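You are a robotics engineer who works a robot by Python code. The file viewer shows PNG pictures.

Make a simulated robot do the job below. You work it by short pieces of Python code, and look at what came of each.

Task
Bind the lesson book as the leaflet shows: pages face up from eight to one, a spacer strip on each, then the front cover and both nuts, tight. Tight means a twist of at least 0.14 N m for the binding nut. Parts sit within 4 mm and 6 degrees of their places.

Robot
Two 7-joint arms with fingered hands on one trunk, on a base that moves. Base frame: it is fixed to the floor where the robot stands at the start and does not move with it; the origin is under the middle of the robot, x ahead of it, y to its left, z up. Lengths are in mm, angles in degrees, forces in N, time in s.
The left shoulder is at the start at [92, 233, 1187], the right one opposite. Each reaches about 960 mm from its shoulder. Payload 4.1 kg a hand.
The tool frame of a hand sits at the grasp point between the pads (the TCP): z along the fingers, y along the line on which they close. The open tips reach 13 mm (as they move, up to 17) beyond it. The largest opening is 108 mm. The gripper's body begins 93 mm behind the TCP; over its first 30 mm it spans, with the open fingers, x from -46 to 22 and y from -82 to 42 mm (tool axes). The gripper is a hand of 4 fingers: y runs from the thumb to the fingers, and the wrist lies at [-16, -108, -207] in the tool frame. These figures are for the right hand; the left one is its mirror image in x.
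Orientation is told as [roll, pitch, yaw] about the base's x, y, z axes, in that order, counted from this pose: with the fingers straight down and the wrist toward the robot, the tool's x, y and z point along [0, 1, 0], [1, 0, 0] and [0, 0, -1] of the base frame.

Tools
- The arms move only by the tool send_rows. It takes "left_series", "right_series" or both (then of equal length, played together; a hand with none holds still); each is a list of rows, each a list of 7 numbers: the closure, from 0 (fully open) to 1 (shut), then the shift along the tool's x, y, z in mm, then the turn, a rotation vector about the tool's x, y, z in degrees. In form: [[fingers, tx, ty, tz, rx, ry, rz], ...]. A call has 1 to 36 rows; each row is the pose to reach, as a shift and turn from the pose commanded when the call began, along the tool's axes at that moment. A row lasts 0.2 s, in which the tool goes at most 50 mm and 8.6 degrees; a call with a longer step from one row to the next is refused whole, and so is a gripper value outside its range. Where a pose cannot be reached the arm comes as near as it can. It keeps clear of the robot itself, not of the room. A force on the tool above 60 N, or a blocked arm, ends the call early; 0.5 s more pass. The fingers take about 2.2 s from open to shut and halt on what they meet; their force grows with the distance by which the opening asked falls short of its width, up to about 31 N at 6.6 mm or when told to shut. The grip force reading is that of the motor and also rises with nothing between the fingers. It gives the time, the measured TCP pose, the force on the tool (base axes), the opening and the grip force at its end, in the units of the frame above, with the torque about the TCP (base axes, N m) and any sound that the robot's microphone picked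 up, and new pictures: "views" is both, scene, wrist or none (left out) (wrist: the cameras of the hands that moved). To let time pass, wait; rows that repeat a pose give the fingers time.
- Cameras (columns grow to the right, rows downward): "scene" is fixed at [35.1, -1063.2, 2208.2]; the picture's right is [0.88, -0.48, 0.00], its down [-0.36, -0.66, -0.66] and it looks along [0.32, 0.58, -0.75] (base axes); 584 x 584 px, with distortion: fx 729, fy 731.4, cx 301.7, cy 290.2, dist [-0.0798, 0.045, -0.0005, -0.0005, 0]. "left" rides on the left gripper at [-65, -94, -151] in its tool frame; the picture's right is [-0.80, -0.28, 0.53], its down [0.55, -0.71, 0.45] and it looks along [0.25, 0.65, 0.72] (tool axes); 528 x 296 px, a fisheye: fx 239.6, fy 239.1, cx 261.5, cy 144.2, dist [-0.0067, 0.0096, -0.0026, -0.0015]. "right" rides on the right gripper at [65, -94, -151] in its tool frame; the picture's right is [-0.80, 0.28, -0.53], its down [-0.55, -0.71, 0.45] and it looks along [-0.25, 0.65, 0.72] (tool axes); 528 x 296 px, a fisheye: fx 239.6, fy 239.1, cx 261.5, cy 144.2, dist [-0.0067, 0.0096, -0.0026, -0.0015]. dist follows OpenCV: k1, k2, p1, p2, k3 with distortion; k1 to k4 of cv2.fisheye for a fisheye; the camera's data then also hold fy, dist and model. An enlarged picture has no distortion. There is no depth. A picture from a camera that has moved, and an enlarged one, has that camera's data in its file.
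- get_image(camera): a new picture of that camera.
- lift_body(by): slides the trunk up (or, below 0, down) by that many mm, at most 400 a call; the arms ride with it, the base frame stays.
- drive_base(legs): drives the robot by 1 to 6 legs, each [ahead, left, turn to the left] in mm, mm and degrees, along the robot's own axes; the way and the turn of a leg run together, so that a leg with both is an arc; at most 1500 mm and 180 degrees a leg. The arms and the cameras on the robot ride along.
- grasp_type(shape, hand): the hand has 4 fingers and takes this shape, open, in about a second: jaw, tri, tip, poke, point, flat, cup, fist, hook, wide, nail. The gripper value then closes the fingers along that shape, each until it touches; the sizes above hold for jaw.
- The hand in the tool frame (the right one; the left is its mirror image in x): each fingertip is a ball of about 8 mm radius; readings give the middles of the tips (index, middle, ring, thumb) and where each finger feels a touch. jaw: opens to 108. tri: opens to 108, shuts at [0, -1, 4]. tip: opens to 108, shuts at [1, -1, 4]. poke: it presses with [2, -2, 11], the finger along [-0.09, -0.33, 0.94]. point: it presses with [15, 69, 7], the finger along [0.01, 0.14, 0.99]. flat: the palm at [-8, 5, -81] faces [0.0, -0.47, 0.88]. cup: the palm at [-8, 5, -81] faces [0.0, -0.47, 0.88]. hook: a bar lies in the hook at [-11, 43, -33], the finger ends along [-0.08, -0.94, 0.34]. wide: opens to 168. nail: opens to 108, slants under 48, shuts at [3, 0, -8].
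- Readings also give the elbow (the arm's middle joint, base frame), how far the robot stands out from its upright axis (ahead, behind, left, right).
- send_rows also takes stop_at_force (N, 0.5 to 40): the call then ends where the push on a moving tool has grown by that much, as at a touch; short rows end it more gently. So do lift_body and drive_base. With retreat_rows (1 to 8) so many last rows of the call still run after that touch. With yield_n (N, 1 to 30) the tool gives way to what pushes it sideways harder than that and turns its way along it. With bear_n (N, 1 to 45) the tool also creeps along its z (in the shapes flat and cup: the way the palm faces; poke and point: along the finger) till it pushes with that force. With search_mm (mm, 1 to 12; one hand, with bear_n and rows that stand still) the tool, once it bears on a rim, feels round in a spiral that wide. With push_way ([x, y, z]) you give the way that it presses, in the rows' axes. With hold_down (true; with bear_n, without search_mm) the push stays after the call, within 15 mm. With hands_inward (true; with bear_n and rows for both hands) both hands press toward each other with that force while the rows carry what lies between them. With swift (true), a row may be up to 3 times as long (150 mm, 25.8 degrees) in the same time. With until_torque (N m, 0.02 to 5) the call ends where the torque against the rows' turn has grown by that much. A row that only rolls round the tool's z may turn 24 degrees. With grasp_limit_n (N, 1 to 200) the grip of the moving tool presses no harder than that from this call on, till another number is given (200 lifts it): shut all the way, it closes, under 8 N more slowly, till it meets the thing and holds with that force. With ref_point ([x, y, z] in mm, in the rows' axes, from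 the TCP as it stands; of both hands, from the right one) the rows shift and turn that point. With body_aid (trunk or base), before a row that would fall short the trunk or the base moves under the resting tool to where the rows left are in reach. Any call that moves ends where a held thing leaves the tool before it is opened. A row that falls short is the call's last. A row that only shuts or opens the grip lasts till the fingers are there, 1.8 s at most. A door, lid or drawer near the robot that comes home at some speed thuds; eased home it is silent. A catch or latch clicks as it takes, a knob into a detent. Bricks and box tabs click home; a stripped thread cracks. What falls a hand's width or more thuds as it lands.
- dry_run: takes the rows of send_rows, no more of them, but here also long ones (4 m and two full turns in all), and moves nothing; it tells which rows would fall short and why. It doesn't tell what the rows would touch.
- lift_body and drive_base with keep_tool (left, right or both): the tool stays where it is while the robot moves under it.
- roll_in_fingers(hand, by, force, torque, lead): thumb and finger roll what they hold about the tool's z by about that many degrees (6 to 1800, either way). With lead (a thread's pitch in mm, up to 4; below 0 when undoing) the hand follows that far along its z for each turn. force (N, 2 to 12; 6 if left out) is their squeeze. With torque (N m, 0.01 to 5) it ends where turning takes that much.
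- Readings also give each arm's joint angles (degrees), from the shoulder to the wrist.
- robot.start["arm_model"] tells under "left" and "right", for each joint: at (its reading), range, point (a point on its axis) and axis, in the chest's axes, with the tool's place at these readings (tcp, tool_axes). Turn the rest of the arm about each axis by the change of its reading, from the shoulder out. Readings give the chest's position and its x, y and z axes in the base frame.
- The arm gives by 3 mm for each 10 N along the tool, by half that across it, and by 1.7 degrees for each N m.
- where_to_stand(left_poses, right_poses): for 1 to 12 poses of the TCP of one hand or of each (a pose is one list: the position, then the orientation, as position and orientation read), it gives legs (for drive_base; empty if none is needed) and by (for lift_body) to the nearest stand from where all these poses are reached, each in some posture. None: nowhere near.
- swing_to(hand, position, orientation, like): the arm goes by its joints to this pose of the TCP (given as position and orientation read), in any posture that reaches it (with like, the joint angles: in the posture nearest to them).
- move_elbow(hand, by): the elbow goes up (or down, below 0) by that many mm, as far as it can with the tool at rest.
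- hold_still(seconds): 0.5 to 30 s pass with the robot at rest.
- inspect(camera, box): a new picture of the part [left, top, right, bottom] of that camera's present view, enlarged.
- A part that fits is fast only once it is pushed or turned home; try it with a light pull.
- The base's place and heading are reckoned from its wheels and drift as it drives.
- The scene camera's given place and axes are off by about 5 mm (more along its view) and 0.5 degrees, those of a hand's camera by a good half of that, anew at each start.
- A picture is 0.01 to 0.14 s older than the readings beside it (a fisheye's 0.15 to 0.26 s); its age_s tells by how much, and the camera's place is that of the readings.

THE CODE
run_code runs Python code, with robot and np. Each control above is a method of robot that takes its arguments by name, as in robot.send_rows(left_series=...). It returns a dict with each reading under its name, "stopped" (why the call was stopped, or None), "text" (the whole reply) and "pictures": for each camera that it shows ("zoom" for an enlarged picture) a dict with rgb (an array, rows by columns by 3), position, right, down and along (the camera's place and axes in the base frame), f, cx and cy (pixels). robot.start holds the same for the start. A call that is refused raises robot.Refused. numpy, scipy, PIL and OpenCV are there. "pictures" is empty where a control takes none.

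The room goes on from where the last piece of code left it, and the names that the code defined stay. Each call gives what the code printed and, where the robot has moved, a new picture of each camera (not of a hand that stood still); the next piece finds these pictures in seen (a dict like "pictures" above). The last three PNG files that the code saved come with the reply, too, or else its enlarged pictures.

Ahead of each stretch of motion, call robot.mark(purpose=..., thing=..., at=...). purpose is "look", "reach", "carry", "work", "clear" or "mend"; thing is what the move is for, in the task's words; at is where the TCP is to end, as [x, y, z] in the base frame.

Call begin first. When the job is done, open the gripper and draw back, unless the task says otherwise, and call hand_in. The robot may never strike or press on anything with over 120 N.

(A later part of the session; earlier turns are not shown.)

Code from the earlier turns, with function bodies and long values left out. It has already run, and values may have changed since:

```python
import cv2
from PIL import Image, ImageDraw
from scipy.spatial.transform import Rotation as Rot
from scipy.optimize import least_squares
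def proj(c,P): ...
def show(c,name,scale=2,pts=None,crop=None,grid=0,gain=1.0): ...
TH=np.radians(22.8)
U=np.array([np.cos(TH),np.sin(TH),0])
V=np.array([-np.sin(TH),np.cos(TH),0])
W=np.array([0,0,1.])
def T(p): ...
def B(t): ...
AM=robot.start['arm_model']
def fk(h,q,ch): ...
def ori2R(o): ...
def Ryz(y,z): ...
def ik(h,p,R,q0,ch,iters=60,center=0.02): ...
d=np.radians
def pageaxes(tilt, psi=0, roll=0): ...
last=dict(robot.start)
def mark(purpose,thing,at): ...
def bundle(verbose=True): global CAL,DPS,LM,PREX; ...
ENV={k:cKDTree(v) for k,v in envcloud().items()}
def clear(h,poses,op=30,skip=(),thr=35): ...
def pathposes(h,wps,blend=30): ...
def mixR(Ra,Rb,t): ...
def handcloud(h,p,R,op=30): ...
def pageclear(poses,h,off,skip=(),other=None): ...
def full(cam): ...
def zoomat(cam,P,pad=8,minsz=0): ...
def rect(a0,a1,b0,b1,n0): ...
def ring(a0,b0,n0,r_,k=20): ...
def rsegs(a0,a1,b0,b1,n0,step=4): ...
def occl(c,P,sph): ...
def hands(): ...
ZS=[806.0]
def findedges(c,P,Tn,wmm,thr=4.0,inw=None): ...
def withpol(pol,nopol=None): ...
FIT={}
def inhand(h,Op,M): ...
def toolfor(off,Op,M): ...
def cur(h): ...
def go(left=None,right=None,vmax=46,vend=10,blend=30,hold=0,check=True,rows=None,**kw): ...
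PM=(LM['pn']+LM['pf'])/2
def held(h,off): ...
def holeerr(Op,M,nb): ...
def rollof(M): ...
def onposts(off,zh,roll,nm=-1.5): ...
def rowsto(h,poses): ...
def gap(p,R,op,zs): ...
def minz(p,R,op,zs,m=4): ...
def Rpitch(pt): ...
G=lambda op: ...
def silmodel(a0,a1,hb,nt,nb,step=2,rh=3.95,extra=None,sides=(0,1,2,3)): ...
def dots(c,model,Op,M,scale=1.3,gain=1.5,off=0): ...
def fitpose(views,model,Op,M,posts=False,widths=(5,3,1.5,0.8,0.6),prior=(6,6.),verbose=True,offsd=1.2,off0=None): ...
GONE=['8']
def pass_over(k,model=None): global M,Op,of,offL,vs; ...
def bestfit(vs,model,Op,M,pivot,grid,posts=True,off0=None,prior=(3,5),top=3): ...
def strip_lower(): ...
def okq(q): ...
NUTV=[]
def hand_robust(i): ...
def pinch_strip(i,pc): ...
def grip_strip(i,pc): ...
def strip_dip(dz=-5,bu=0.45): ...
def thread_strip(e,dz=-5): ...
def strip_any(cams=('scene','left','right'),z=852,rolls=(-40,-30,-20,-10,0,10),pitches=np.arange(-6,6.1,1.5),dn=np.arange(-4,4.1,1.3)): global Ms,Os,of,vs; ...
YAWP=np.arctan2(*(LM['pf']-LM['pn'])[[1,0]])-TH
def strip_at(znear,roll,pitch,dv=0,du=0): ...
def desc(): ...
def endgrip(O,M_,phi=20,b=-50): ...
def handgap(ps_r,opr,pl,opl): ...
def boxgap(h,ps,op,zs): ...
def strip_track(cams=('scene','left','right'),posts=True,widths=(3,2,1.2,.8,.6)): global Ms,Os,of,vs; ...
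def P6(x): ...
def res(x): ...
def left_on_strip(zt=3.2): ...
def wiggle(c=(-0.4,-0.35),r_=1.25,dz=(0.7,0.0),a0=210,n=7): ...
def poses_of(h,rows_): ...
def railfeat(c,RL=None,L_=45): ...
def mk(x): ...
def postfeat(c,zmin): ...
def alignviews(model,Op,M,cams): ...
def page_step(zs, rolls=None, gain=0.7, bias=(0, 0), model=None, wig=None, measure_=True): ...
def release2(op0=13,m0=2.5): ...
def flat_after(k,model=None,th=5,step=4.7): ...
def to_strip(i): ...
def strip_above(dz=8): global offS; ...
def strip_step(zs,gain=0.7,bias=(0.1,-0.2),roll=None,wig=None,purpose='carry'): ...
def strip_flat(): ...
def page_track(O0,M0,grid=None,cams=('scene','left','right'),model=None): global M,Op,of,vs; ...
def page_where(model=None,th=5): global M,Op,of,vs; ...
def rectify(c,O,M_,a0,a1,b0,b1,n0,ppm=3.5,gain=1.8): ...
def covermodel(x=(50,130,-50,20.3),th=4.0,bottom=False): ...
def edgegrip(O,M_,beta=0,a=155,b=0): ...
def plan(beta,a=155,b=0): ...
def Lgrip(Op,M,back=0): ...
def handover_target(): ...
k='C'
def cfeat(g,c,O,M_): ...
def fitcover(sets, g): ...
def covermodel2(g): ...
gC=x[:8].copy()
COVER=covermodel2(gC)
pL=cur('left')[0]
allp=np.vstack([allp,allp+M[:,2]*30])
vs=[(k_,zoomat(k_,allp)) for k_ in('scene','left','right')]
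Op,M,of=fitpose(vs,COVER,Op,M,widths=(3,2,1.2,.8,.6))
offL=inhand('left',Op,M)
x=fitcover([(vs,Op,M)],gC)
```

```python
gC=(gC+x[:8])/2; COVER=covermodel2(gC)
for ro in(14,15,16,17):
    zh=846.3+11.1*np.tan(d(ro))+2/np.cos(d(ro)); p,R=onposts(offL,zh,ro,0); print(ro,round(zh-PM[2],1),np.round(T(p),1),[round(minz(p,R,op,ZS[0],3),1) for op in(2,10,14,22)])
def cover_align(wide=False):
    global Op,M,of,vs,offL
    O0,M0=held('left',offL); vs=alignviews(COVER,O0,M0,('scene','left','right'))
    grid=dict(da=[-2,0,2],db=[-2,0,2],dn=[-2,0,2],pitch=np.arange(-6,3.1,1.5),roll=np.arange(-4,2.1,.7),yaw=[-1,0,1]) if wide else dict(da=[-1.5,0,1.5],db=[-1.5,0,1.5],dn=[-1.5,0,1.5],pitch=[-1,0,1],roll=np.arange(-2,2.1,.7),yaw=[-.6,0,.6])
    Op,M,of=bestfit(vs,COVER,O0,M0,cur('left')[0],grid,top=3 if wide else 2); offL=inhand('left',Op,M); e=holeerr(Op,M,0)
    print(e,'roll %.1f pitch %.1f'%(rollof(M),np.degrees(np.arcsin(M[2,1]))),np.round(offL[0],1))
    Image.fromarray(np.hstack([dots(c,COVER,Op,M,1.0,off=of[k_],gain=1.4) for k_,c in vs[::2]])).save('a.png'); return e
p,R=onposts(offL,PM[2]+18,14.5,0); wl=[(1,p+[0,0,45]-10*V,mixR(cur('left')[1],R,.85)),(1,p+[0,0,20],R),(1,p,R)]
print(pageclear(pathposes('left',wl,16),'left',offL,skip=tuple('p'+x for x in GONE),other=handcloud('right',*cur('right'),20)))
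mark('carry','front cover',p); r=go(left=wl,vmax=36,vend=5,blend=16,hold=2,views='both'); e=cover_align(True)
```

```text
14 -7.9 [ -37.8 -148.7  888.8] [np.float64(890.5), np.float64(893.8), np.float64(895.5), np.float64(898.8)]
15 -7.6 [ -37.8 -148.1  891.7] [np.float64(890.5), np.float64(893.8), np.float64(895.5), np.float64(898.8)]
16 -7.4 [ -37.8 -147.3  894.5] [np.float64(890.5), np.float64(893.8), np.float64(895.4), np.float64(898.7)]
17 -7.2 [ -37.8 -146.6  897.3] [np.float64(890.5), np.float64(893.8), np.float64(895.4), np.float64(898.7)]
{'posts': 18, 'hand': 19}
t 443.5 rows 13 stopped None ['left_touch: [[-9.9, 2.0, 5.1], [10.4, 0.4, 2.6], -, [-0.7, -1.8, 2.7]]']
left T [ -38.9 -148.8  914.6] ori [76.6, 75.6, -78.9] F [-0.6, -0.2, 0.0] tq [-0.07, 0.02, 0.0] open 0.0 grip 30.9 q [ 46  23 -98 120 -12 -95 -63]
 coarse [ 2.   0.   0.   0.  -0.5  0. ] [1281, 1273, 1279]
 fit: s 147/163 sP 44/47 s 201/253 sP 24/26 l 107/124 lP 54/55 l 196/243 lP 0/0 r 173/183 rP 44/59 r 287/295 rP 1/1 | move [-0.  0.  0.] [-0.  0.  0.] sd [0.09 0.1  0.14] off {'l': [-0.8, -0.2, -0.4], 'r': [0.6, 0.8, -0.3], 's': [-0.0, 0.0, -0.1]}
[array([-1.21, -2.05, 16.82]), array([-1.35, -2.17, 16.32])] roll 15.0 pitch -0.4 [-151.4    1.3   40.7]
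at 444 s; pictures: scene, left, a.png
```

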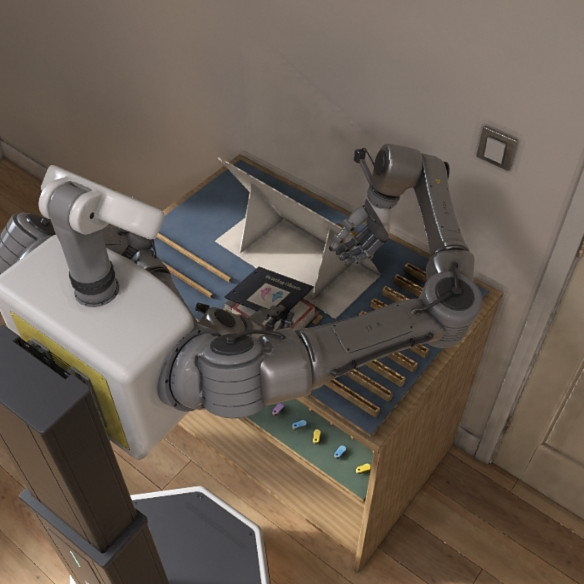

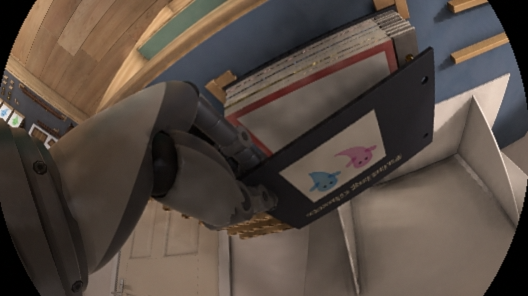

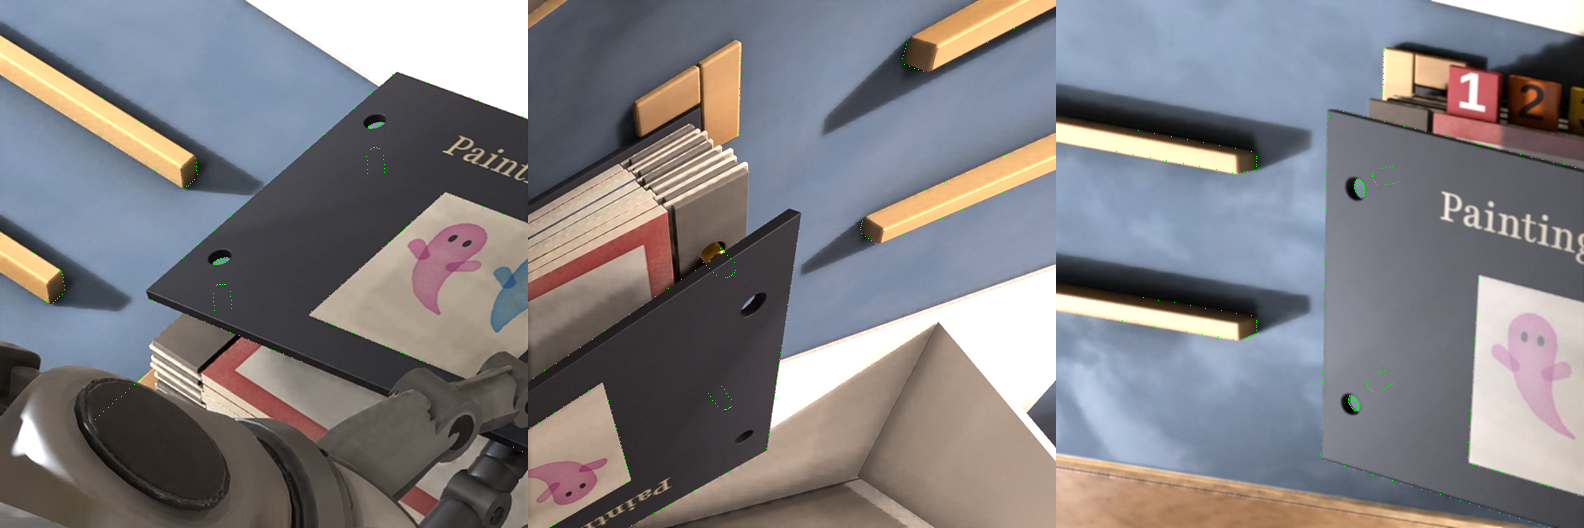

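```python
def cover_step(zs,rolls=None,gain=0.7,bias=(0.05,0.35),wig=None):
    Mt0=Rot.from_euler('z',YAWP).as_matrix()@pageaxes(0,0,rollof(M)); Mt0=mixR(M,Mt0,gain); bb=bias[0]*U+bias[1]*V
    xy=PM+bb+((Op-PM)*[1,1,0]-bb)*(1-gain); ps=[]; rolls=[rollof(M)]*len(zs) if rolls is None else rolls
    for j,(z_,ro) in enumerate(zip(zs,rolls)):
        w_=wig[j] if wig is not None else (0,0); Mt=Rot.from_rotvec(-U*d(ro-rollof(M))).as_matrix()@Mt0
        ps.append((1,)+toolfor(offL,np.array([xy[0],xy[1],PM[2]+z_])+w_[0]*U+w_[1]*V,Mt))
    print('finger gaps',np.round([gap(p,R,2,ZS[0]) for g,p,R in ps],1))
    mark('carry','front cover',ps[-1][1]); r=go(rows=rowsto('left',ps),views='both')
    if r['stopped']: raise RuntimeError('stopped')
    return cover_align()
e=cover_step([14.5,11,8,7,7,7],gain=0.82)
if max(np.hypot(x_[0],x_[1]-.35) for x_ in e)<1.1 and FIT['worst']>.6: e=cover_step([5.8,4.2,2.4,.4,-2,-3.8,-4.5,-4.5,-4.5],rolls=[15,15,15,15,15,15.2,15.3,15.3,15.3],gain=0.6)
```

```text
finger gaps [23.3 20.  17.2 16.3 16.3 16.3]
t 445.2 rows 6 stopped None ['left_touch: [[-9.6, 0.7, 5.0], [9.7, 1.0, 2.5], -, [-0.9, -3.4, 2.9]]']
left T [ -37.2 -146.1  905.5] ori [77.8, 76.0, -78.0] F [0.8, 0.6, -0.1] tq [-0.05, 0.01, -0.02] open 0.0 grip 30.7 q [ 45  23 -99 119 -13 -94 -62]
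 coarse [ 0.   1.5  1.5 -1.   0.8  0.6] [1279, 1278]
 fit: s 149/169 sP 47/49 s 207/260 sP 25/28 l 104/121 lP 53/54 l 185/238 lP 0/0 r 175/182 rP 42/57 r 289/298 rP 2/2 | move [-0.  0.  0.] [-0. -0.  0.] sd [0.08 0.1  0.13] off {'l': [-0.0, -0.3, -1.1], 'r': [0.6, 1.0, -0.4], 's': [-0.0, 0.0, -0.1]}
[array([ 0.05,  1.34, 10.94]), array([-0.09,  0.95, 10.01])] roll 14.0 pitch -0.7 [-151.7   -2.2   40.6]
finger gaps [13.7 12.3 10.7  9.   7.1  5.9  5.4  5.4  5.4]
t 447.5 rows 9 stopped None ['left_touch: [[-9.9, 1.0, 5.6], [9.6, 1.2, 2.6], -, [-0.7, -3.6, 3.0]]']
left T [ -36.  -145.5  893.7] ori [79.6, 74.7, -76.1] F [0.1, -0.6, -1.0] tq [-0.11, 0.0, 0.0] open 0.0 grip 31.3 q [ 44  24 -99 117 -14 -91 -61]
 coarse [ 0.   1.5  0.  -1.  -0.6  0.6] [1213, 1190]
 fit: s 143/164 sP 68/73 s 204/254 sP 38/48 l 90/105 lP 67/79 l 181/230 lP 8/19 r 124/159 rP 58/78 r 216/264 rP 16/23 | move [-0.  0. -0.] [ 0.  0. -0.] sd [0.05 0.07 0.08] off {'l': [-0.6, 0.4, -1.2], 'r': [0.8, 1.0, 0.1], 's': [-0.0, 0.2, 0.1]}
[array([ 0.78,  0.93, -6.12]), array([ 0.62,  0.35, -7.65])] roll 15.8 pitch -1.1 [-152.2    0.1   41.1]
at 448 s; pictures: scene, left, a.png
```

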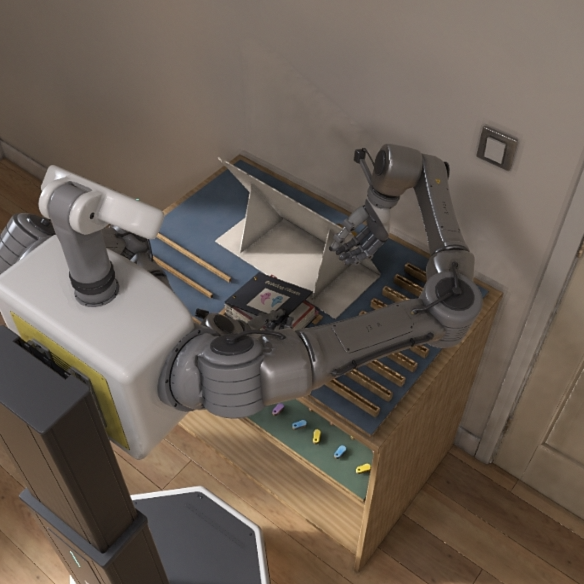

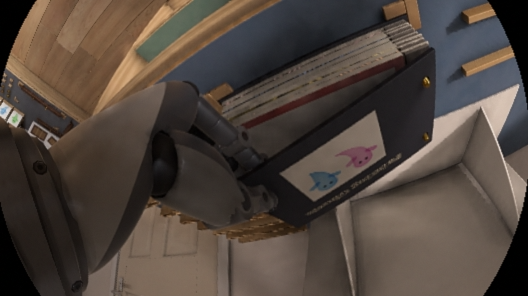

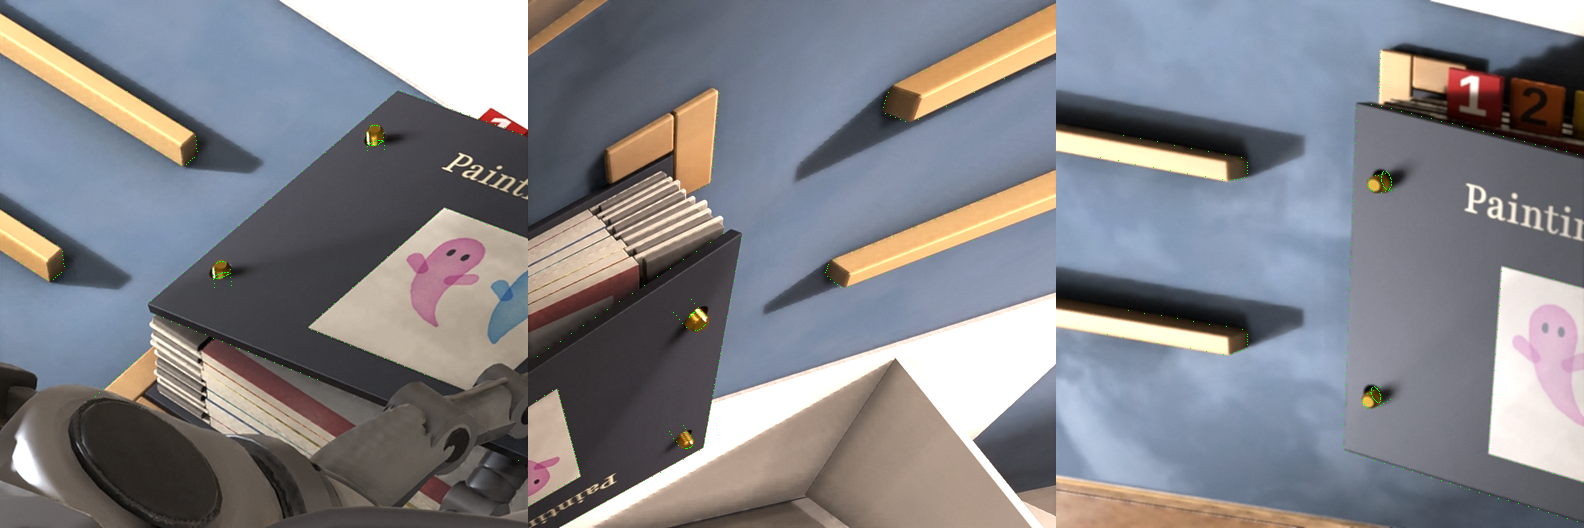

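```python
def hand_under(theta,pitch,op,a=160,b=-36):
    Mc_=pageaxes(0,0,theta); O=np.array([PM[0],PM[1],ZS[0]+11.1*np.tan(d(theta))+2/np.cos(d(theta))])
    R=Rot.from_rotvec(-U*d(theta+1)).as_matrix()@Rpitch(pitch); tip=O+Mc_@[a,b,-10.3]; return tip-R@np.array([9.5,op/2+8,3.5]),R
p0,Ra=cur('left'); print(np.round(T(p0),1),'hand pitch',np.degrees(np.arcsin(-Ra[2,2])),'middle tip in cover',np.round(M.T@(p0+Ra@np.array(last['left_fingertips'][1])-Op),1))
p1=p0-U*.7-V*.5+W*.7; ps=[(1,p1,Ra),(G(10),p1,Ra),(G(10),p1,Ra)]; print(round(gap(p1,Ra,10,ZS[0]),1))
for pitch,op in[(9,12),(15,15),(21,18),(26,20),(30,21),(30,21)]:
    th_=next(t for t in np.arange(5,20,.05) if gap(*hand_under(t,pitch,op),op,ZS[0])>3.5); p,R=hand_under(th_,pitch,op); ps.append((G(op),p,R)); print(pitch,op,round(th_,1),np.round(T(p),1))
pe,Re=ps[-1][1:]
for s_ in(4,11,19,27,35,44,52): ps.append((G(21),pe-V*s_,Re))
print([round(gap(p,R,21,ZS[0]),1) for g,p,R in ps[-7:]],clear('left',[x_[1:] for x_ in ps],op=21,skip=tuple('p'+x_ for x_ in GONE)))
rows=rowsto('left',ps); print(np.round(np.diff(np.array(rows['left_series'])[:,1:],axis=0),1)[:8]); print(robot.dry_run(**rows)['text'].split('\n')[0])
```

```text
[ -36.8 -146.1  893.7] hand pitch 2.6299149635499384 middle tip in cover [162.2 -34.9  -7.6]
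3.0
9 12 13.7 [ -37.  -144.5  890.6]
15 15 12.4 [ -35.1 -145.   888.3]
21 18 11.0 [ -32.9 -145.6  885.8]
26 20 10.0 [ -31.  -146.1  883.6]
30 21 9.5 [ -29.5 -146.4  882.3]
30 21 9.5 [ -29.5 -146.4  882.3]
[np.float64(3.6), np.float64(3.6), np.float64(3.6), np.float64(3.6), np.float64(5.3), np.float64(11.3), np.float64(18.1)] {}
[[ 0.   0.   0.   0.   0.   0. ]
 [ 0.   0.   0.   0.   0.   0. ]
 [-3.   3.2  0.7 -6.6  1.2  0.5]
 [-0.   2.2  2.  -6.  -0.2  1.4]
 [-0.   2.5  2.3 -6.  -0.4  1.4]
 [-0.1  2.2  2.  -5.  -0.4  1. ]
 [-0.   1.3  1.5 -4.  -0.3  0.5]
 [ 0.   0.   0.   0.   0.   0. ]]
every row is in reach
at 448 s; pictures: scene
```

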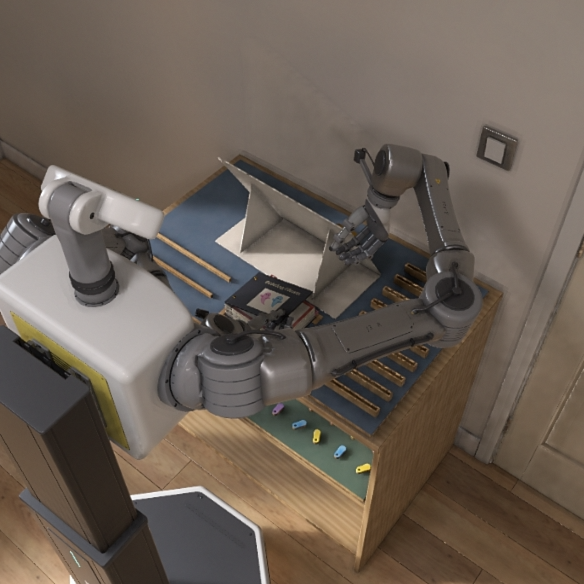

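```python
ps=[(1,p1,Ra),(G(10),p1,Ra),(G(10),p1,Ra)]
for pitch,op in[(9,12),(15,15),(21,18),(26,20),(30,21),(30,21),(30,21)]:
    th_=next(t for t in np.arange(5,20,.05) if gap(*hand_under(t,pitch,op,a=162.3),op,ZS[0])>3.5); ps.append((G(op),)+hand_under(th_,pitch,op,a=162.3))
mark('carry','front cover',ps[-1][1]); r=go(rows=rowsto('left',ps),views='both'); print(r.get('left_touch'))
O0=np.array([PM[0],PM[1],850.3]); M0=pageaxes(0,0,9.3); vs=alignviews(COVER,O0,M0,('scene','left','right'))
Op,M,of=bestfit(vs,COVER,O0,M0,O0,dict(da=[-1,0,1],db=[-1,0,1],dn=[-1,0,1.5,3,4.5,6],pitch=np.arange(-6,2.1,1.5),roll=np.arange(-3,3.1,.75)))
print(holeerr(Op,M,0),'roll %.1f pitch %.1f'%(rollof(M),np.degrees(np.arcsin(M[2,1]))),[np.round(M.T@(cur('left')[0]+cur('left')[1]@np.array(t_)-Op),1) for t_ in last['left_fingertips']])
Image.fromarray(np.hstack([dots(c,COVER,Op,M,1.0,off=of[k_],gain=1.4) for k_,c in vs[::2]])).save('a.png')
```

```text
t 450.6 rows 10 stopped None []
left T [ -31.2 -149.   882.8] ori [20.6, 58.4, -138.5] F [0.5, -0.3, 0.2] tq [0.03, 0.0, -0.01] open 20.3 grip 0.1 q [ 52  28 -88 124  24 -85 -72]
None
 coarse [-1.   1.   3.  -3.   1.5  0. ] [1156, 1143, 1067]
 fit: s 48/70 sP 15/19 s 129/157 sP 9/13 l 191/248 lP 66/72 l 229/283 lP 20/20 r 150/169 rP 55/70 r 235/287 rP 15/18 | move [ 0.  -0.   0.1] [-0.  0. -0.] sd [0.06 0.07 0.11] off {'l': [0.1, 0.5, -0.6], 'r': [0.5, 1.1, -1.2], 's': [0.1, 0.2, 0.1]}
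[array([ 0.03,  1.04, -3.06]), array([-0.25,  0.88, -7.86])] roll 7.3 pitch -3.4 [array([144.3, -35.1, -11.1]), array([163.6, -34.8, -10.3]), array([180.4, -41. ,  -6.8]), array([153.2, -20.8,  22.7])]
at 451 s; pictures: scene, left, a.png
```

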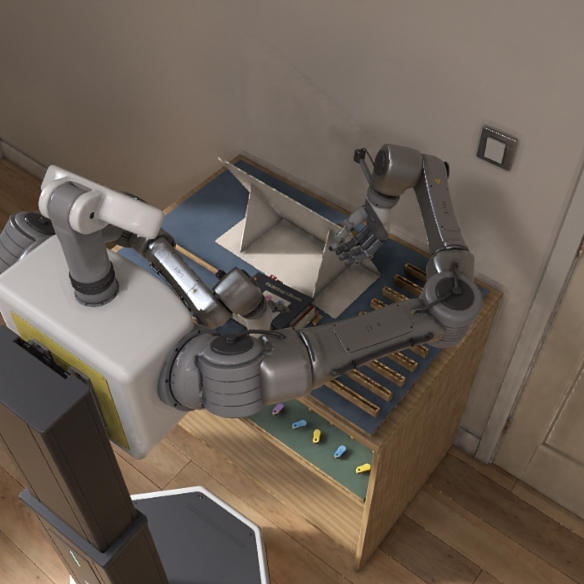

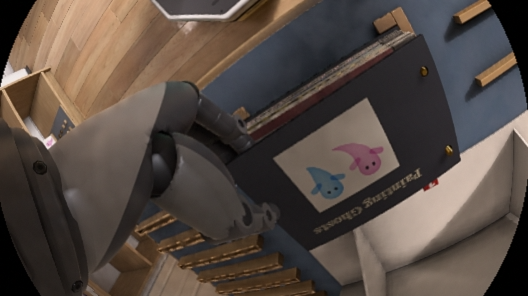

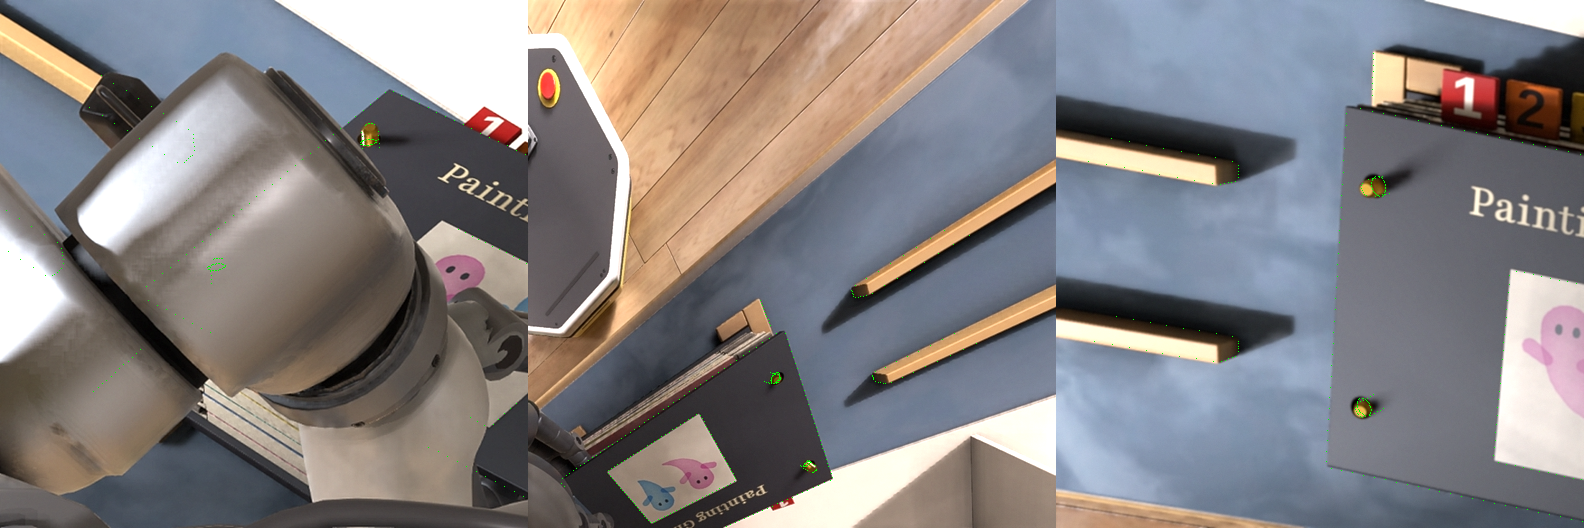

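```python
p0,Ra=cur('left'); tipm=np.array([9.5,18.3,3.5]); tip=p0+Ra@tipm; ps=[]
for dp,dz,dv in[(3.5,1.2,1),(7,2.5,3)]:
    R=Ra@Rot.from_rotvec([d(dp),0,0]).as_matrix(); ps.append((G(21),tip+W*dz-V*dv-R@tipm,R))
pe,Re=ps[-1][1:]; print('pitch',np.degrees(np.arcsin(-Re[2,2])))
for s_ in(4,10,17,24,31,39,48,56): ps.append((G(21),pe-V*s_,Re))
print([round(gap(p,R,21,ZS[0]),1) for g,p,R in ps]); assert np.degrees(np.arcsin(-Re[2,2]))<26
mark('clear','front cover',ps[-1][1]); r=go(rows=rowsto('left',ps+[ps[-1]]),views='both')
O0=np.array([PM[0],PM[1],848.3]); M0=pageaxes(0); vs=alignviews(COVER,O0,M0,('scene','left','right'))
Op,M,of=bestfit(vs,COVER,O0,M0,O0+M0[:,0]*168,dict(da=[-1,0,1],db=[-1,0,1],dn=[-1,0,1],pitch=[-1.5,0,1.5],roll=np.arange(-.7,5.7,.7)))
print(np.round(T(Op),1),holeerr(Op,M,0),'roll %.1f pitch %.1f yaw %.1f'%(rollof(M),np.degrees(np.arcsin(M[2,1])),np.degrees(np.arcsin(M[:,1]@V))))
Image.fromarray(np.hstack([dots(c,COVER,Op,M,1.0,off=of[k_],gain=1.4) for k_,c in vs[1::2]])).save('a.png')
```

```text
pitch 22.585047260606558
[np.float64(3.7), np.float64(3.4), np.float64(3.4), np.float64(3.4), np.float64(3.4), np.float64(3.5), np.float64(6.1), np.float64(11.7), np.float64(19.4), np.float64(26.8)]
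t 453.0 rows 11 stopped None []
left T [ -30.1 -207.3  884. ] ori [24.9, 64.6, -133.3] F [-0.7, -0.3, 0.4] tq [0.01, 0.02, 0.0] open 20.3 grip 0.1 q [ 52  18 -91 117  17 -90 -68]
 coarse [-1.  0. -1.  0.  0.  0.] [1351, 764, 820]
 fit: s 85/103 sP 42/52 s 119/166 sP 33/43 l 207/247 lP 66/87 l 241/299 lP 68/85 r 145/167 rP 67/84 r 244/299 rP 34/44 | move [0. 0. 0.] [-0.  0. -0.] sd [0.04 0.05 0.06] off {'l': [2.3, -1.9, -1.0], 'r': [0.8, 0.9, -0.1], 's': [0.0, 0.2, 0.2]}
[  0.5   1.  848.1] [array([  0.34,   0.73, -10.78]), array([  0.2 ,   0.16, -11.01])] roll -0.2 pitch -0.2 yaw -0.3
at 453 s; pictures: scene, left, a.png
```

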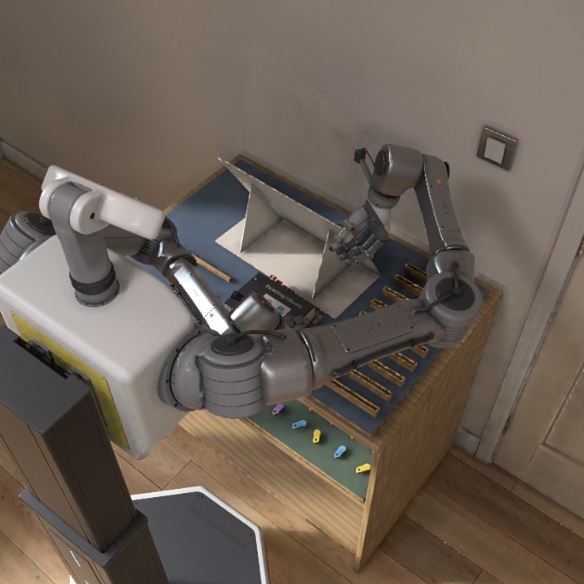

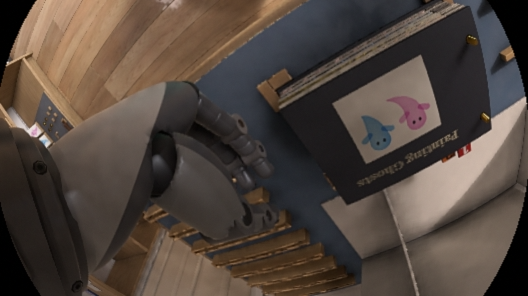

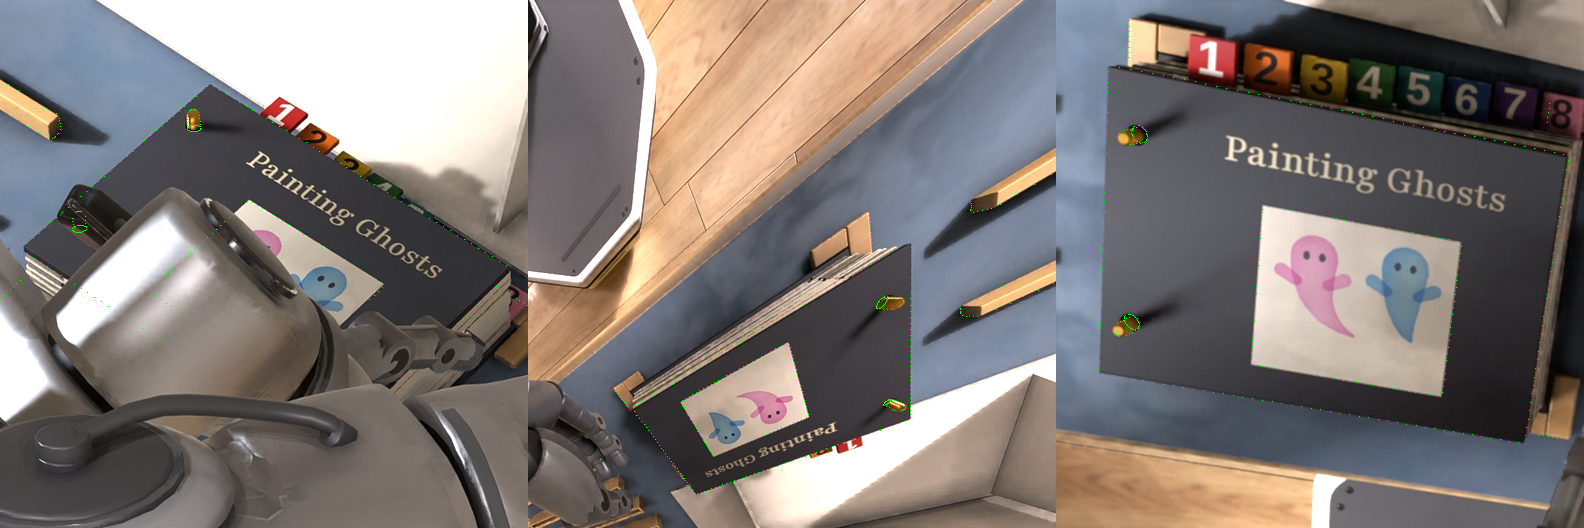

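```python
ZS[0]=850.1
NUTV.append(zoomat('scene',[B([335,-10,803]),B([375,-10,816]),B([335,-95,803]),B([375,-95,816])],pad=3))
ims=[]
for c in NUTV:
    P=np.array([LM['n1'],LM['n2']]); uv=proj(c,P); m=uv.mean(0); h_=max(np.abs(uv-m).max()*2.0,50); A=np.array([[500/(2*h_),0,-(m[0]-h_)*500/(2*h_)],[0,500/(2*h_),-(m[1]-h_)*500/(2*h_)]])
    ims.append(cv2.warpAffine(c['rgb'],A,(500,500),flags=cv2.INTER_CUBIC))
show(np.hstack(ims),'a.png',1,gain=2.0); print(T(LM['n1']),T(LM['n2']))
print(last['text'])
for k_ in('panel','rib','table'):
    P=np.array([T(x_) for x_ in ENV[k_].data]); print(k_,np.round(P.min(0)),np.round(P.max(0)))
P=np.array([T(x_) for x_ in ENV['panel'].data]); print([(z_,np.round(P[np.abs(P[:,2]-z_)<5,0].mean())) for z_ in(810,900,1000,1060)])
P=np.array([T(x_) for x_ in ENV['rib'].data]); print([(z_,np.round(P[np.abs(P[:,2]-z_)<6,0].min()),np.round(P[np.abs(P[:,2]-z_)<6,0].max())) for z_ in(810,900,980)])
```

```text
[354.77 -27.71 815.27] [353.84 -77.05 816.55]
time_s: 453.0
left_position: [545.8, -143.7, 884.0]
left_orientation: [24.9, 64.6, -133.3]
left_contact_force: [-0.7, -0.3, 0.4]
left_ft_torque: [0.01, 0.02, 0.0]
left_opening: 20.3
left_gripper_force: 0.1
left_shape: jaw
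left_fingertips: [[-9.2, 17.9, 5.0], [10.2, 17.9, 5.5], [27.2, 18.3, -1.1], [1.4, -18.3, 2.9]]
left_joint angles: [52.1, 17.7, -90.8, 116.6, 17.0, -89.7, -68.3]
left_elbow: [293.9, 129.4, 1060.4]
right_position: [629.1, -140.5, 1104.4]
right_orientation: [3.9, 54.2, 1.5]
right_contact_force: [0.2, 0.4, 0.4]
right_ft_torque: [-0.01, -0.01, 0.04]
right_opening: 21.8
right_gripper_force: 0.0
right_shape: jaw
right_fingertips: [[9.4, 17.5, 3.3], [-9.2, 17.4, 3.3], [-27.3, 18.6, 1.3], [-1.8, -17.7, 3.5]]
right_joint angles: [72.4, 47.3, -58.5, 76.0, -80.6, 99.7, -108.9]
right_elbow: [629.0, -482.6, 1267.6]
left joints allow a turn about the tool's z of: [110.0, -110.0]
trunk travel left (down, up): [-792.0, 148.0]
robot x, y, heading: [63.0, -291.0, 25.9]
stands out: [748.0, 289.0, 350.0, 502.0]
chest position: [69.0, -289.4, 1286.8]
chest axes: [[0.8984, 0.4391, -0.0044], [-0.4391, 0.8984, 0.0012], [0.0045, 0.0009, 1.0]]
panel [ 141. -211.  806.] [ 292.  209. 1066.]
rib [ 120. -128.  806.] [ 292.  123. 1006.]
table [-136. -481.  804.] [435. 400. 804.]
[(810, np.float64(289.0)), (900, np.float64(237.0)), (1000, np.float64(177.0)), (1060, np.float64(146.0))]
[(810, np.float64(120.0), np.float64(292.0)), (900, np.float64(147.0), np.float64(238.0)), (980, np.float64(169.0), np.float64(196.0))]
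at 453 s; pictures: a.png
```

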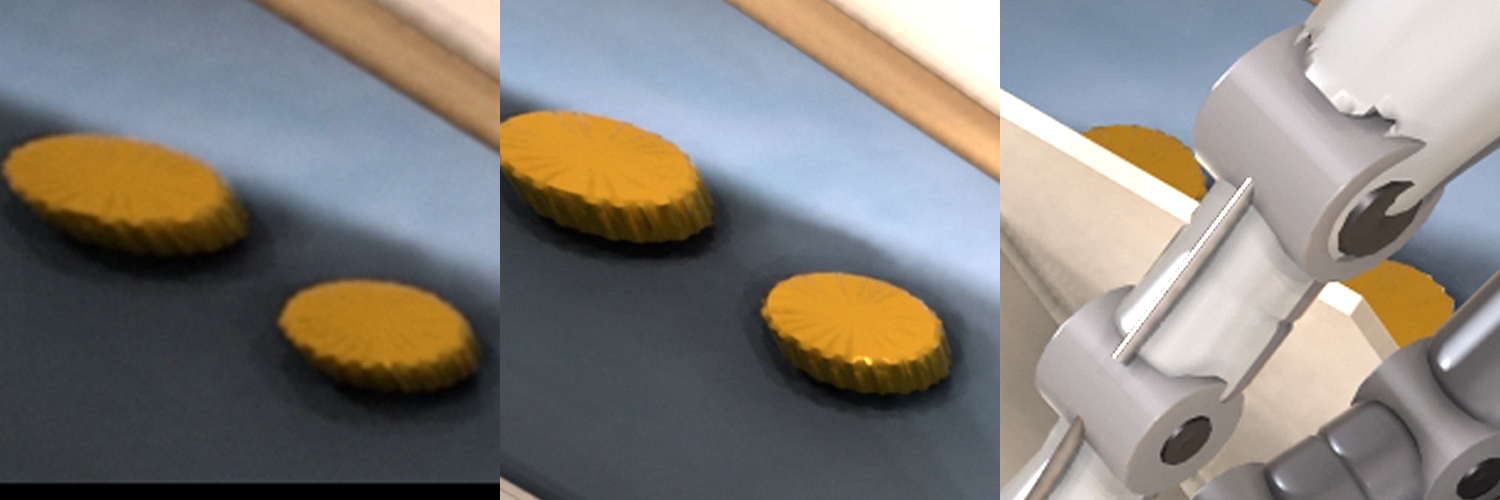

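```python
rb=np.array([*last['robot x, y, heading'][:2],0]); print('robot in table frame',np.round(T(rb),1),last['robot x, y, heading'][2]-np.degrees(TH))
cs=[zoomat('scene',[B([-850,-500,0]),B([-130,-500,0]),B([-130,100,200]),B([-850,100,200])],pad=0),full('left'),full('right')]
ims=[]
for c in cs:
    im=c['rgb'].copy(); s_=2 if im.shape[0]<400 else 1; im=cv2.resize(im,None,fx=s_,fy=s_)
    for R_,z_,col in[(300,0,(0,255,0)),(300,200,(255,0,0))]:
        t=np.radians(np.arange(0,360,4)); P=rb+np.c_[R_*np.cos(t),R_*np.sin(t),np.full(len(t),z_)]; ok=(P-c['position'])@c['along']>0
        for x_,y_ in proj(c,P[ok])*s_: cv2.circle(im,(int(x_),int(y_)),1,col,-1)
    for z_ in(0,400,803):
        P=np.array([B([-138,v_,z_]) for v_ in range(-480,400,15)]); ok=(P-c['position'])@c['along']>0
        for x_,y_ in proj(c,P[ok])*s_: cv2.circle(im,(int(x_),int(y_)),1,(0,200,255),-1)
    ims.append(im)
Image.fromarray(cv2.resize(ims[0],(876,876))).save('a.png'); Image.fromarray(np.vstack(ims[1:])).save('b.png')
```

```text
robot in table frame [-531.5 -149.4    0. ] 2.3536656482620693
at 453 s; pictures: a.png, b.png
```

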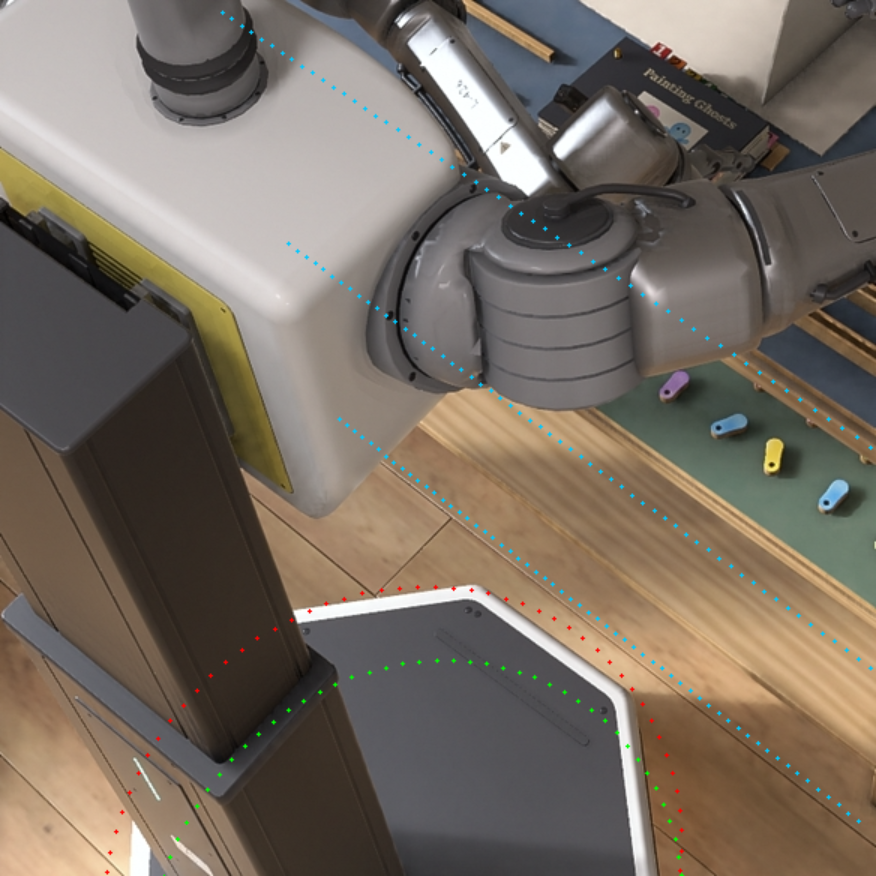

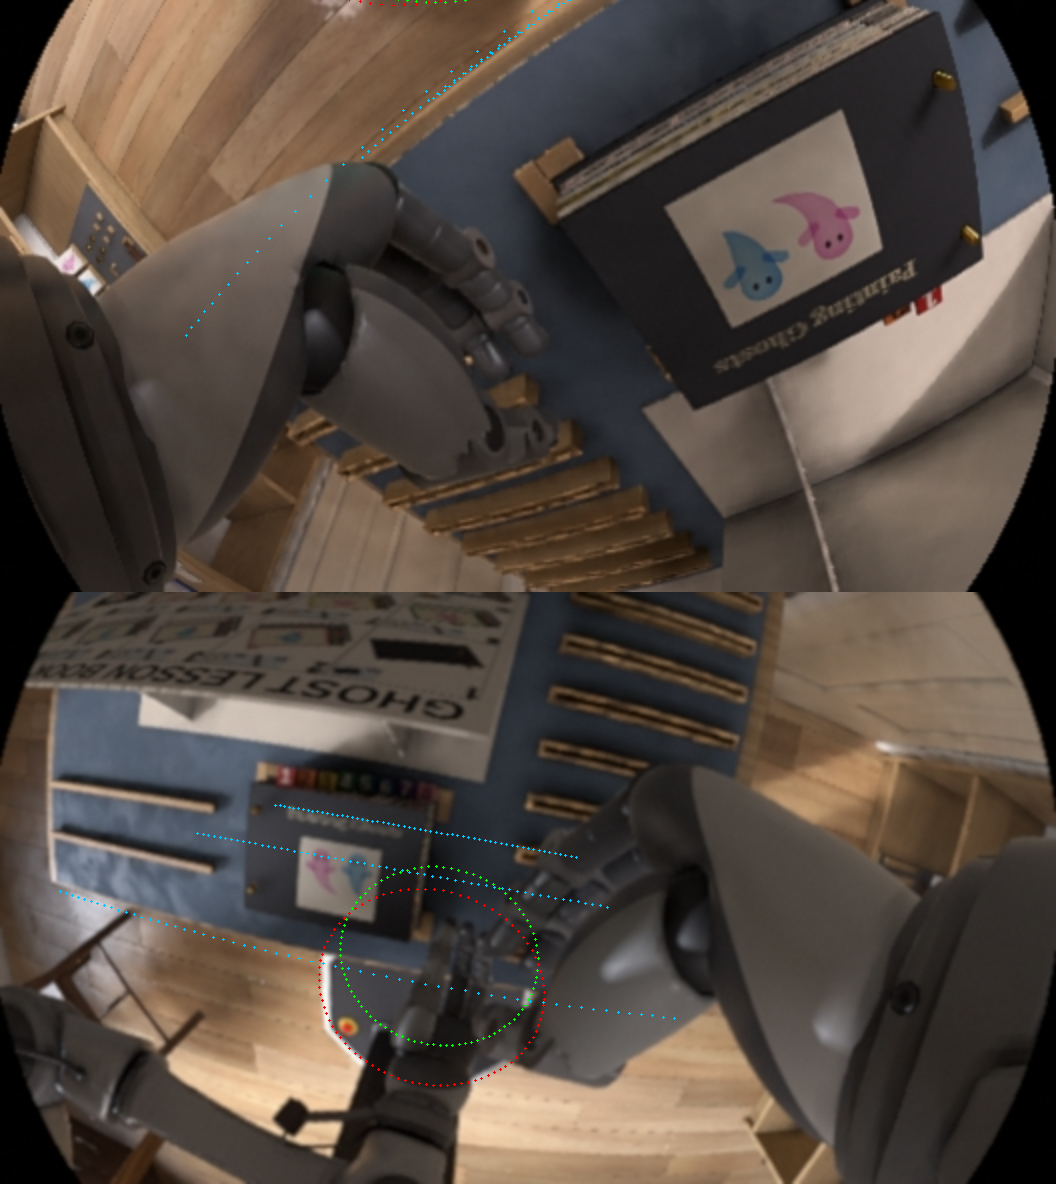

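```python
def chest_at(u0,v0,psi,z):
    Rz=Rot.from_euler('z',np.degrees(TH)+psi,degrees=True).as_matrix(); return B([u0,v0,z])+Rz@[6,0,0],Rz
def Ryaw(g): return Ryz(V*np.cos(d(g))+U*np.sin(d(g)),-W)   # g=0: thumb to the right, g=90: thumb toward the robot
def armgap(pts,keys=('panel','rib')):
    L=np.vstack([np.c_[np.linspace(pts[1],pts[3],10),np.full(10,65)],np.c_[np.linspace(pts[3],pts[5],12),np.linspace(62,52,12)]])
    return min((ENV[k_].query(L[:,:3])[0]-L[:,3]).min() for k_ in keys)
N1,N2=B([354.8,-27.7,815.5]),B([353.8,-77.1,815.5]); out=[]
for psi,u0 in[(0,-447),(15,-466),(30,-466),(45,-450),(60,-466)]:
  for v0 in(-200,-300,-400,-480):
    for z_ in(1180,1287,1400):
        c_=chest_at(u0,v0,psi,z_); res_=[]
        for p,g in[(N1,15),(N2,15)]:
            q,ep,er,pts=ik('right',p,Ryaw(g),[65,50,-60,50,-110,45,-70],c_,iters=40); res_.append((ep,q,armgap(pts)))
        if max(x_[0] for x_ in res_)<1: print(psi,u0,v0,z_,[(np.round(x_[1]).astype(int).tolist(),round(x_[2])) for x_ in res_])
print(clear('right',[(N1,Ryaw(15))],op=35,skip=tuple('p'+x_ for x_ in GONE),thr=90))
```

```text
{'panel': 32, 'rib': 36, 'table': 0}
at 453 s; pictures: none, as the robot has not moved
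```

```python
for psi,u0,v0,z_ in[(45,-450,-300,1180),(60,-466,-300,1180),(60,-466,-200,1287),(75,-466,-250,1200)]:
    c_=chest_at(u0,v0,psi,z_); q,ep,er,pts=ik('right',N1,Ryaw(15),[65,50,-60,50,-110,45,-70],c_,iters=80); print(psi,np.round(q),round(ep,1),round(er,1),[np.round(T(pts[j])).astype(int).tolist() for j in(1,3,5)],round(armgap(pts)))
q=np.array([69,34,-63,2,-112,44,-161.]); pts=fk('right',q,chest_at(-531,-149,2,1287))[2]; print('max wrist reach',np.linalg.norm(pts[5]-pts[1]))
def R2ori(R):
    R0=np.array([[0,1,0],[1,0,0],[0,0,-1.]]).T; return Rot.from_matrix(R@R0.T).as_euler('xyz',degrees=True)
print(np.abs(ori2R(R2ori(Ryaw(15)))-Ryaw(15)).max())
for g in(0,15,45,90,-30):
    ps_=[list(map(float,np.r_[p,R2ori(Ryaw(g))])) for p in(N1,N2)]; r_=robot.where_to_stand(right_poses=ps_); print(g,r_['text'])
```

```text
45 [  50.   50.  -42.   46.  -88.   52. -172.] 35.2 48.7 [[-221, -404, 1188], [139, -383, 1058], [356, -133, 1028]] 36
60 [  27.   65.  -21.   55.  -88.   53. -172.] 34.8 48.1 [[-220, -348, 1183], [139, -384, 1051], [355, -133, 1027]] 35
60 [  14.   57.   -6.   46.  -87.   52. -172.] 49.4 68.3 [[-222, -252, 1288], [102, -320, 1094], [370, -135, 1029]] 10
75 [ -11.   65.   19.   61.  -88.   56. -172.] 39.9 55.2 [[-219, -247, 1201], [115, -356, 1046], [360, -133, 1028]] 17
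max wrist reach 715.8259041719438
1.6653345369377348e-16
0 legs: [[75.0, 0.0, 0.0], [0.0, 0.0, 60.0]]
by: -200.0
15 legs: [[75.0, 0.0, 0.0], [0.0, 0.0, 60.0]]
by: -100.0
45 legs: [[75.0, 75.0, 0.0], [0.0, 0.0, 30.0]]
by: -100.0
90 legs: [[75.0, 0.0, 0.0], [0.0, 0.0, 30.0]]
by: -100.0
-30 legs: [[75.0, 0.0, 0.0], [0.0, 0.0, 60.0]]
by: -200.0
at 453 s; pictures: scene
```

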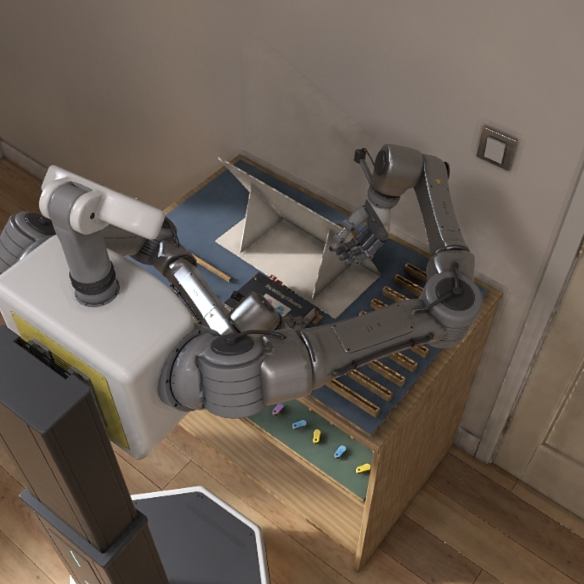

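```python
skip=tuple('p'+x_ for x_ in GONE); out=[]; rgR=np.array(AM['right']['range'])
for psi,u0 in[(30,-466),(45,-450),(60,-466)]:
  for v0 in(-300,-400,-500,-580):
    for z_ in(1200,1287):
      for g in(35,45,55,70):
        c_=chest_at(u0,v0,psi,z_); q,ep,er,pts=ik('right',N1,Ryaw(g),[40,55,-40,50,-110,50,-150],c_,iters=30)
        if ep<1 and er<1:
            m=np.minimum(q-rgR[:,0],rgR[:,1]-q).min(); out.append((psi,v0,z_,g,np.round(q).astype(int).tolist(),round(m),round(armgap(pts)),clear('right',[(N1,Ryaw(g))],op=35,skip=skip+('table',),thr=200)['panel'],np.round(T(pts[3])).astype(int).tolist()))
for o in sorted(out,key=lambda o:-min(o[5]*2,o[6],o[7]*2))[:16]: print(o)
print(len(out))
```

```text
(60, -300, 1287, 70, [41, 68, -60, 66, -131, 44, -114], 33, 21, 12, [153, -345, 1194])
(45, -300, 1200, 45, [57, 58, -67, 61, -108, 39, -159], 13, 29, 10, [155, -400, 1128])
(60, -300, 1200, 45, [38, 77, -54, 69, -105, 35, -157], 15, 33, 10, [158, -393, 1148])
(60, -300, 1287, 45, [36, 69, -60, 59, -103, 26, -161], 11, 36, 10, [150, -367, 1188])
(60, -400, 1200, 45, [50, 65, -60, 56, -106, 39, -158], 14, 29, 10, [156, -400, 1129])
(45, -300, 1200, 55, [59, 57, -68, 64, -118, 44, -140], 32, 21, 8, [156, -393, 1134])
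(45, -300, 1287, 45, [53, 50, -70, 50, -105, 30, -164], 8, 28, 10, [140, -374, 1168])
(45, -300, 1287, 55, [55, 50, -72, 53, -118, 35, -141], 31, 22, 8, [142, -366, 1177])
(45, -400, 1200, 45, [64, 43, -67, 42, -106, 40, -164], 8, 18, 10, [136, -395, 1115])
(60, -300, 1200, 55, [40, 77, -55, 72, -116, 41, -138], 34, 25, 8, [159, -386, 1153])
(60, -300, 1287, 55, [39, 69, -61, 63, -119, 32, -137], 35, 30, 8, [152, -359, 1195])
(60, -400, 1200, 55, [52, 65, -63, 58, -116, 43, -140], 32, 21, 8, [156, -391, 1137])
(60, -400, 1287, 55, [49, 57, -66, 47, -115, 34, -142], 30, 21, 8, [139, -364, 1177])
(60, -300, 1200, 70, [43, 75, -56, 75, -127, 52, -116], 37, 15, 12, [161, -370, 1153])
(60, -400, 1287, 45, [46, 57, -61, 44, -103, 30, -165], 7, 26, 10, [137, -374, 1164])
(45, -300, 1287, 70, [57, 48, -72, 55, -130, 45, -118], 34, 13, 12, [141, -349, 1181])
30
at 453 s; pictures: none, as the robot has not moved
```

```python
out=[]; PN,PF=B([-39.8,.5,870]),B([40.3,.5,870])
for psi,u0 in[(30,-466),(45,-452),(60,-466)]:
  for v0 in(-220,-300,-380):
    for z_ in(1200,1287):
      for g in(0,12):
        c_=chest_at(u0,v0,psi,z_); res_=[]
        for p,gg in[(N1,g),(N2,g),(PF,g),(PN,g)]:
            q,ep,er,pts=ik('right',p,Ryaw(gg),[45,60,-50,60,-70,50,125],c_,iters=30); res_.append((ep+er,np.round(q).astype(int).tolist(),round(np.minimum(q-rgR[:,0],rgR[:,1]-q).min()),round(armgap(pts)),np.round(T(pts[3])).astype(int).tolist()))
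        if max(x_[0] for x_ in res_)<1: out.append((psi,v0,z_,g,res_))
for o in sorted(out,key=lambda o:-min(min(x_[2] for x_ in o[4])*2,min(x_[3] for x_ in o[4])))[:8]: print(o[:4],[x_[1:] for x_ in o[4]][::2],[x_[2:4] for x_ in o[4]][1::2])
print(len(out))
for g in(-20,0,12,30): print(g,[clear('right',[(p,Ryaw(g))],op=35,skip=skip+('table','posts'),thr=200) for p in(N1,PF)])
```

```text
(45, -220, 1287, 0) [([42, 49, -50, 36, -63, 51, 103], 34, 27, [120, -329, 1122]), ([14, 44, -21, 109, -125, 66, 167], 5, 33, [28, -435, 1022])] [(40, 59), (8, 113)]
(45, -220, 1287, 12) [([40, 53, -53, 45, -67, 41, 120], 43, 34, [121, -356, 1128]), ([6, 28, -6, 114, -140, 79, 167], 5, 56, [-56, -406, 953])] [(48, 60), (7, 136)]
(45, -300, 1287, 0) [([51, 38, -52, 19, -63, 53, 99], 17, 14, [109, -313, 1125]), ([22, 35, -23, 101, -130, 69, 167], 5, 33, [31, -432, 1006])] [(30, 59), (6, 113)]
(45, -300, 1287, 12) [([48, 43, -54, 32, -69, 42, 120], 30, 31, [117, -353, 1124]), ([15, 21, -9, 106, -147, 80, 168], 4, 56, [-48, -407, 950])] [(39, 63), (5, 136)]
(60, -220, 1287, 0) [([21, 65, -40, 46, -52, 47, 100], 44, 36, [127, -331, 1139]), ([-7, 54, -4, 115, -120, 59, 168], 4, 33, [38, -439, 1060])] [(48, 62), (6, 113)]
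(60, -300, 1287, 0) [([32, 58, -44, 36, -57, 48, 103], 34, 36, [129, -338, 1129]), ([5, 45, -8, 108, -126, 66, 169], 3, 33, [41, -436, 1021])] [(41, 68), (5, 113)]
(60, -220, 1287, 12) [([19, 69, -43, 54, -54, 36, 116], 52, 42, [128, -351, 1152]), ([-10, 35, 10, 120, -134, 74, 170], 2, 56, [-46, -417, 978])] [(55, 63), (5, 136)]
(60, -380, 1287, 0) [([45, 47, -48, 16, -57, 52, 99], 14, 16, [110, -314, 1126]), ([16, 40, -12, 99, -130, 67, 170], 2, 32, [45, -435, 1013])] [(29, 65), (4, 113)]
12
-20 [{'panel': 37, 'rib': 82}, {'panel': -12, 'rib': 54, 'strips': 67}]
0 [{'panel': 45, 'rib': 50}, {'panel': 23, 'rib': 80, 'strips': 73}]
12 [{'panel': 36, 'rib': 38}, {'panel': 46, 'rib': 94, 'strips': 72}]
30 [{'panel': 18, 'rib': 40}, {'panel': 76, 'rib': 100, 'strips': 72}]
at 453 s; pictures: none, as the robot has not moved
```

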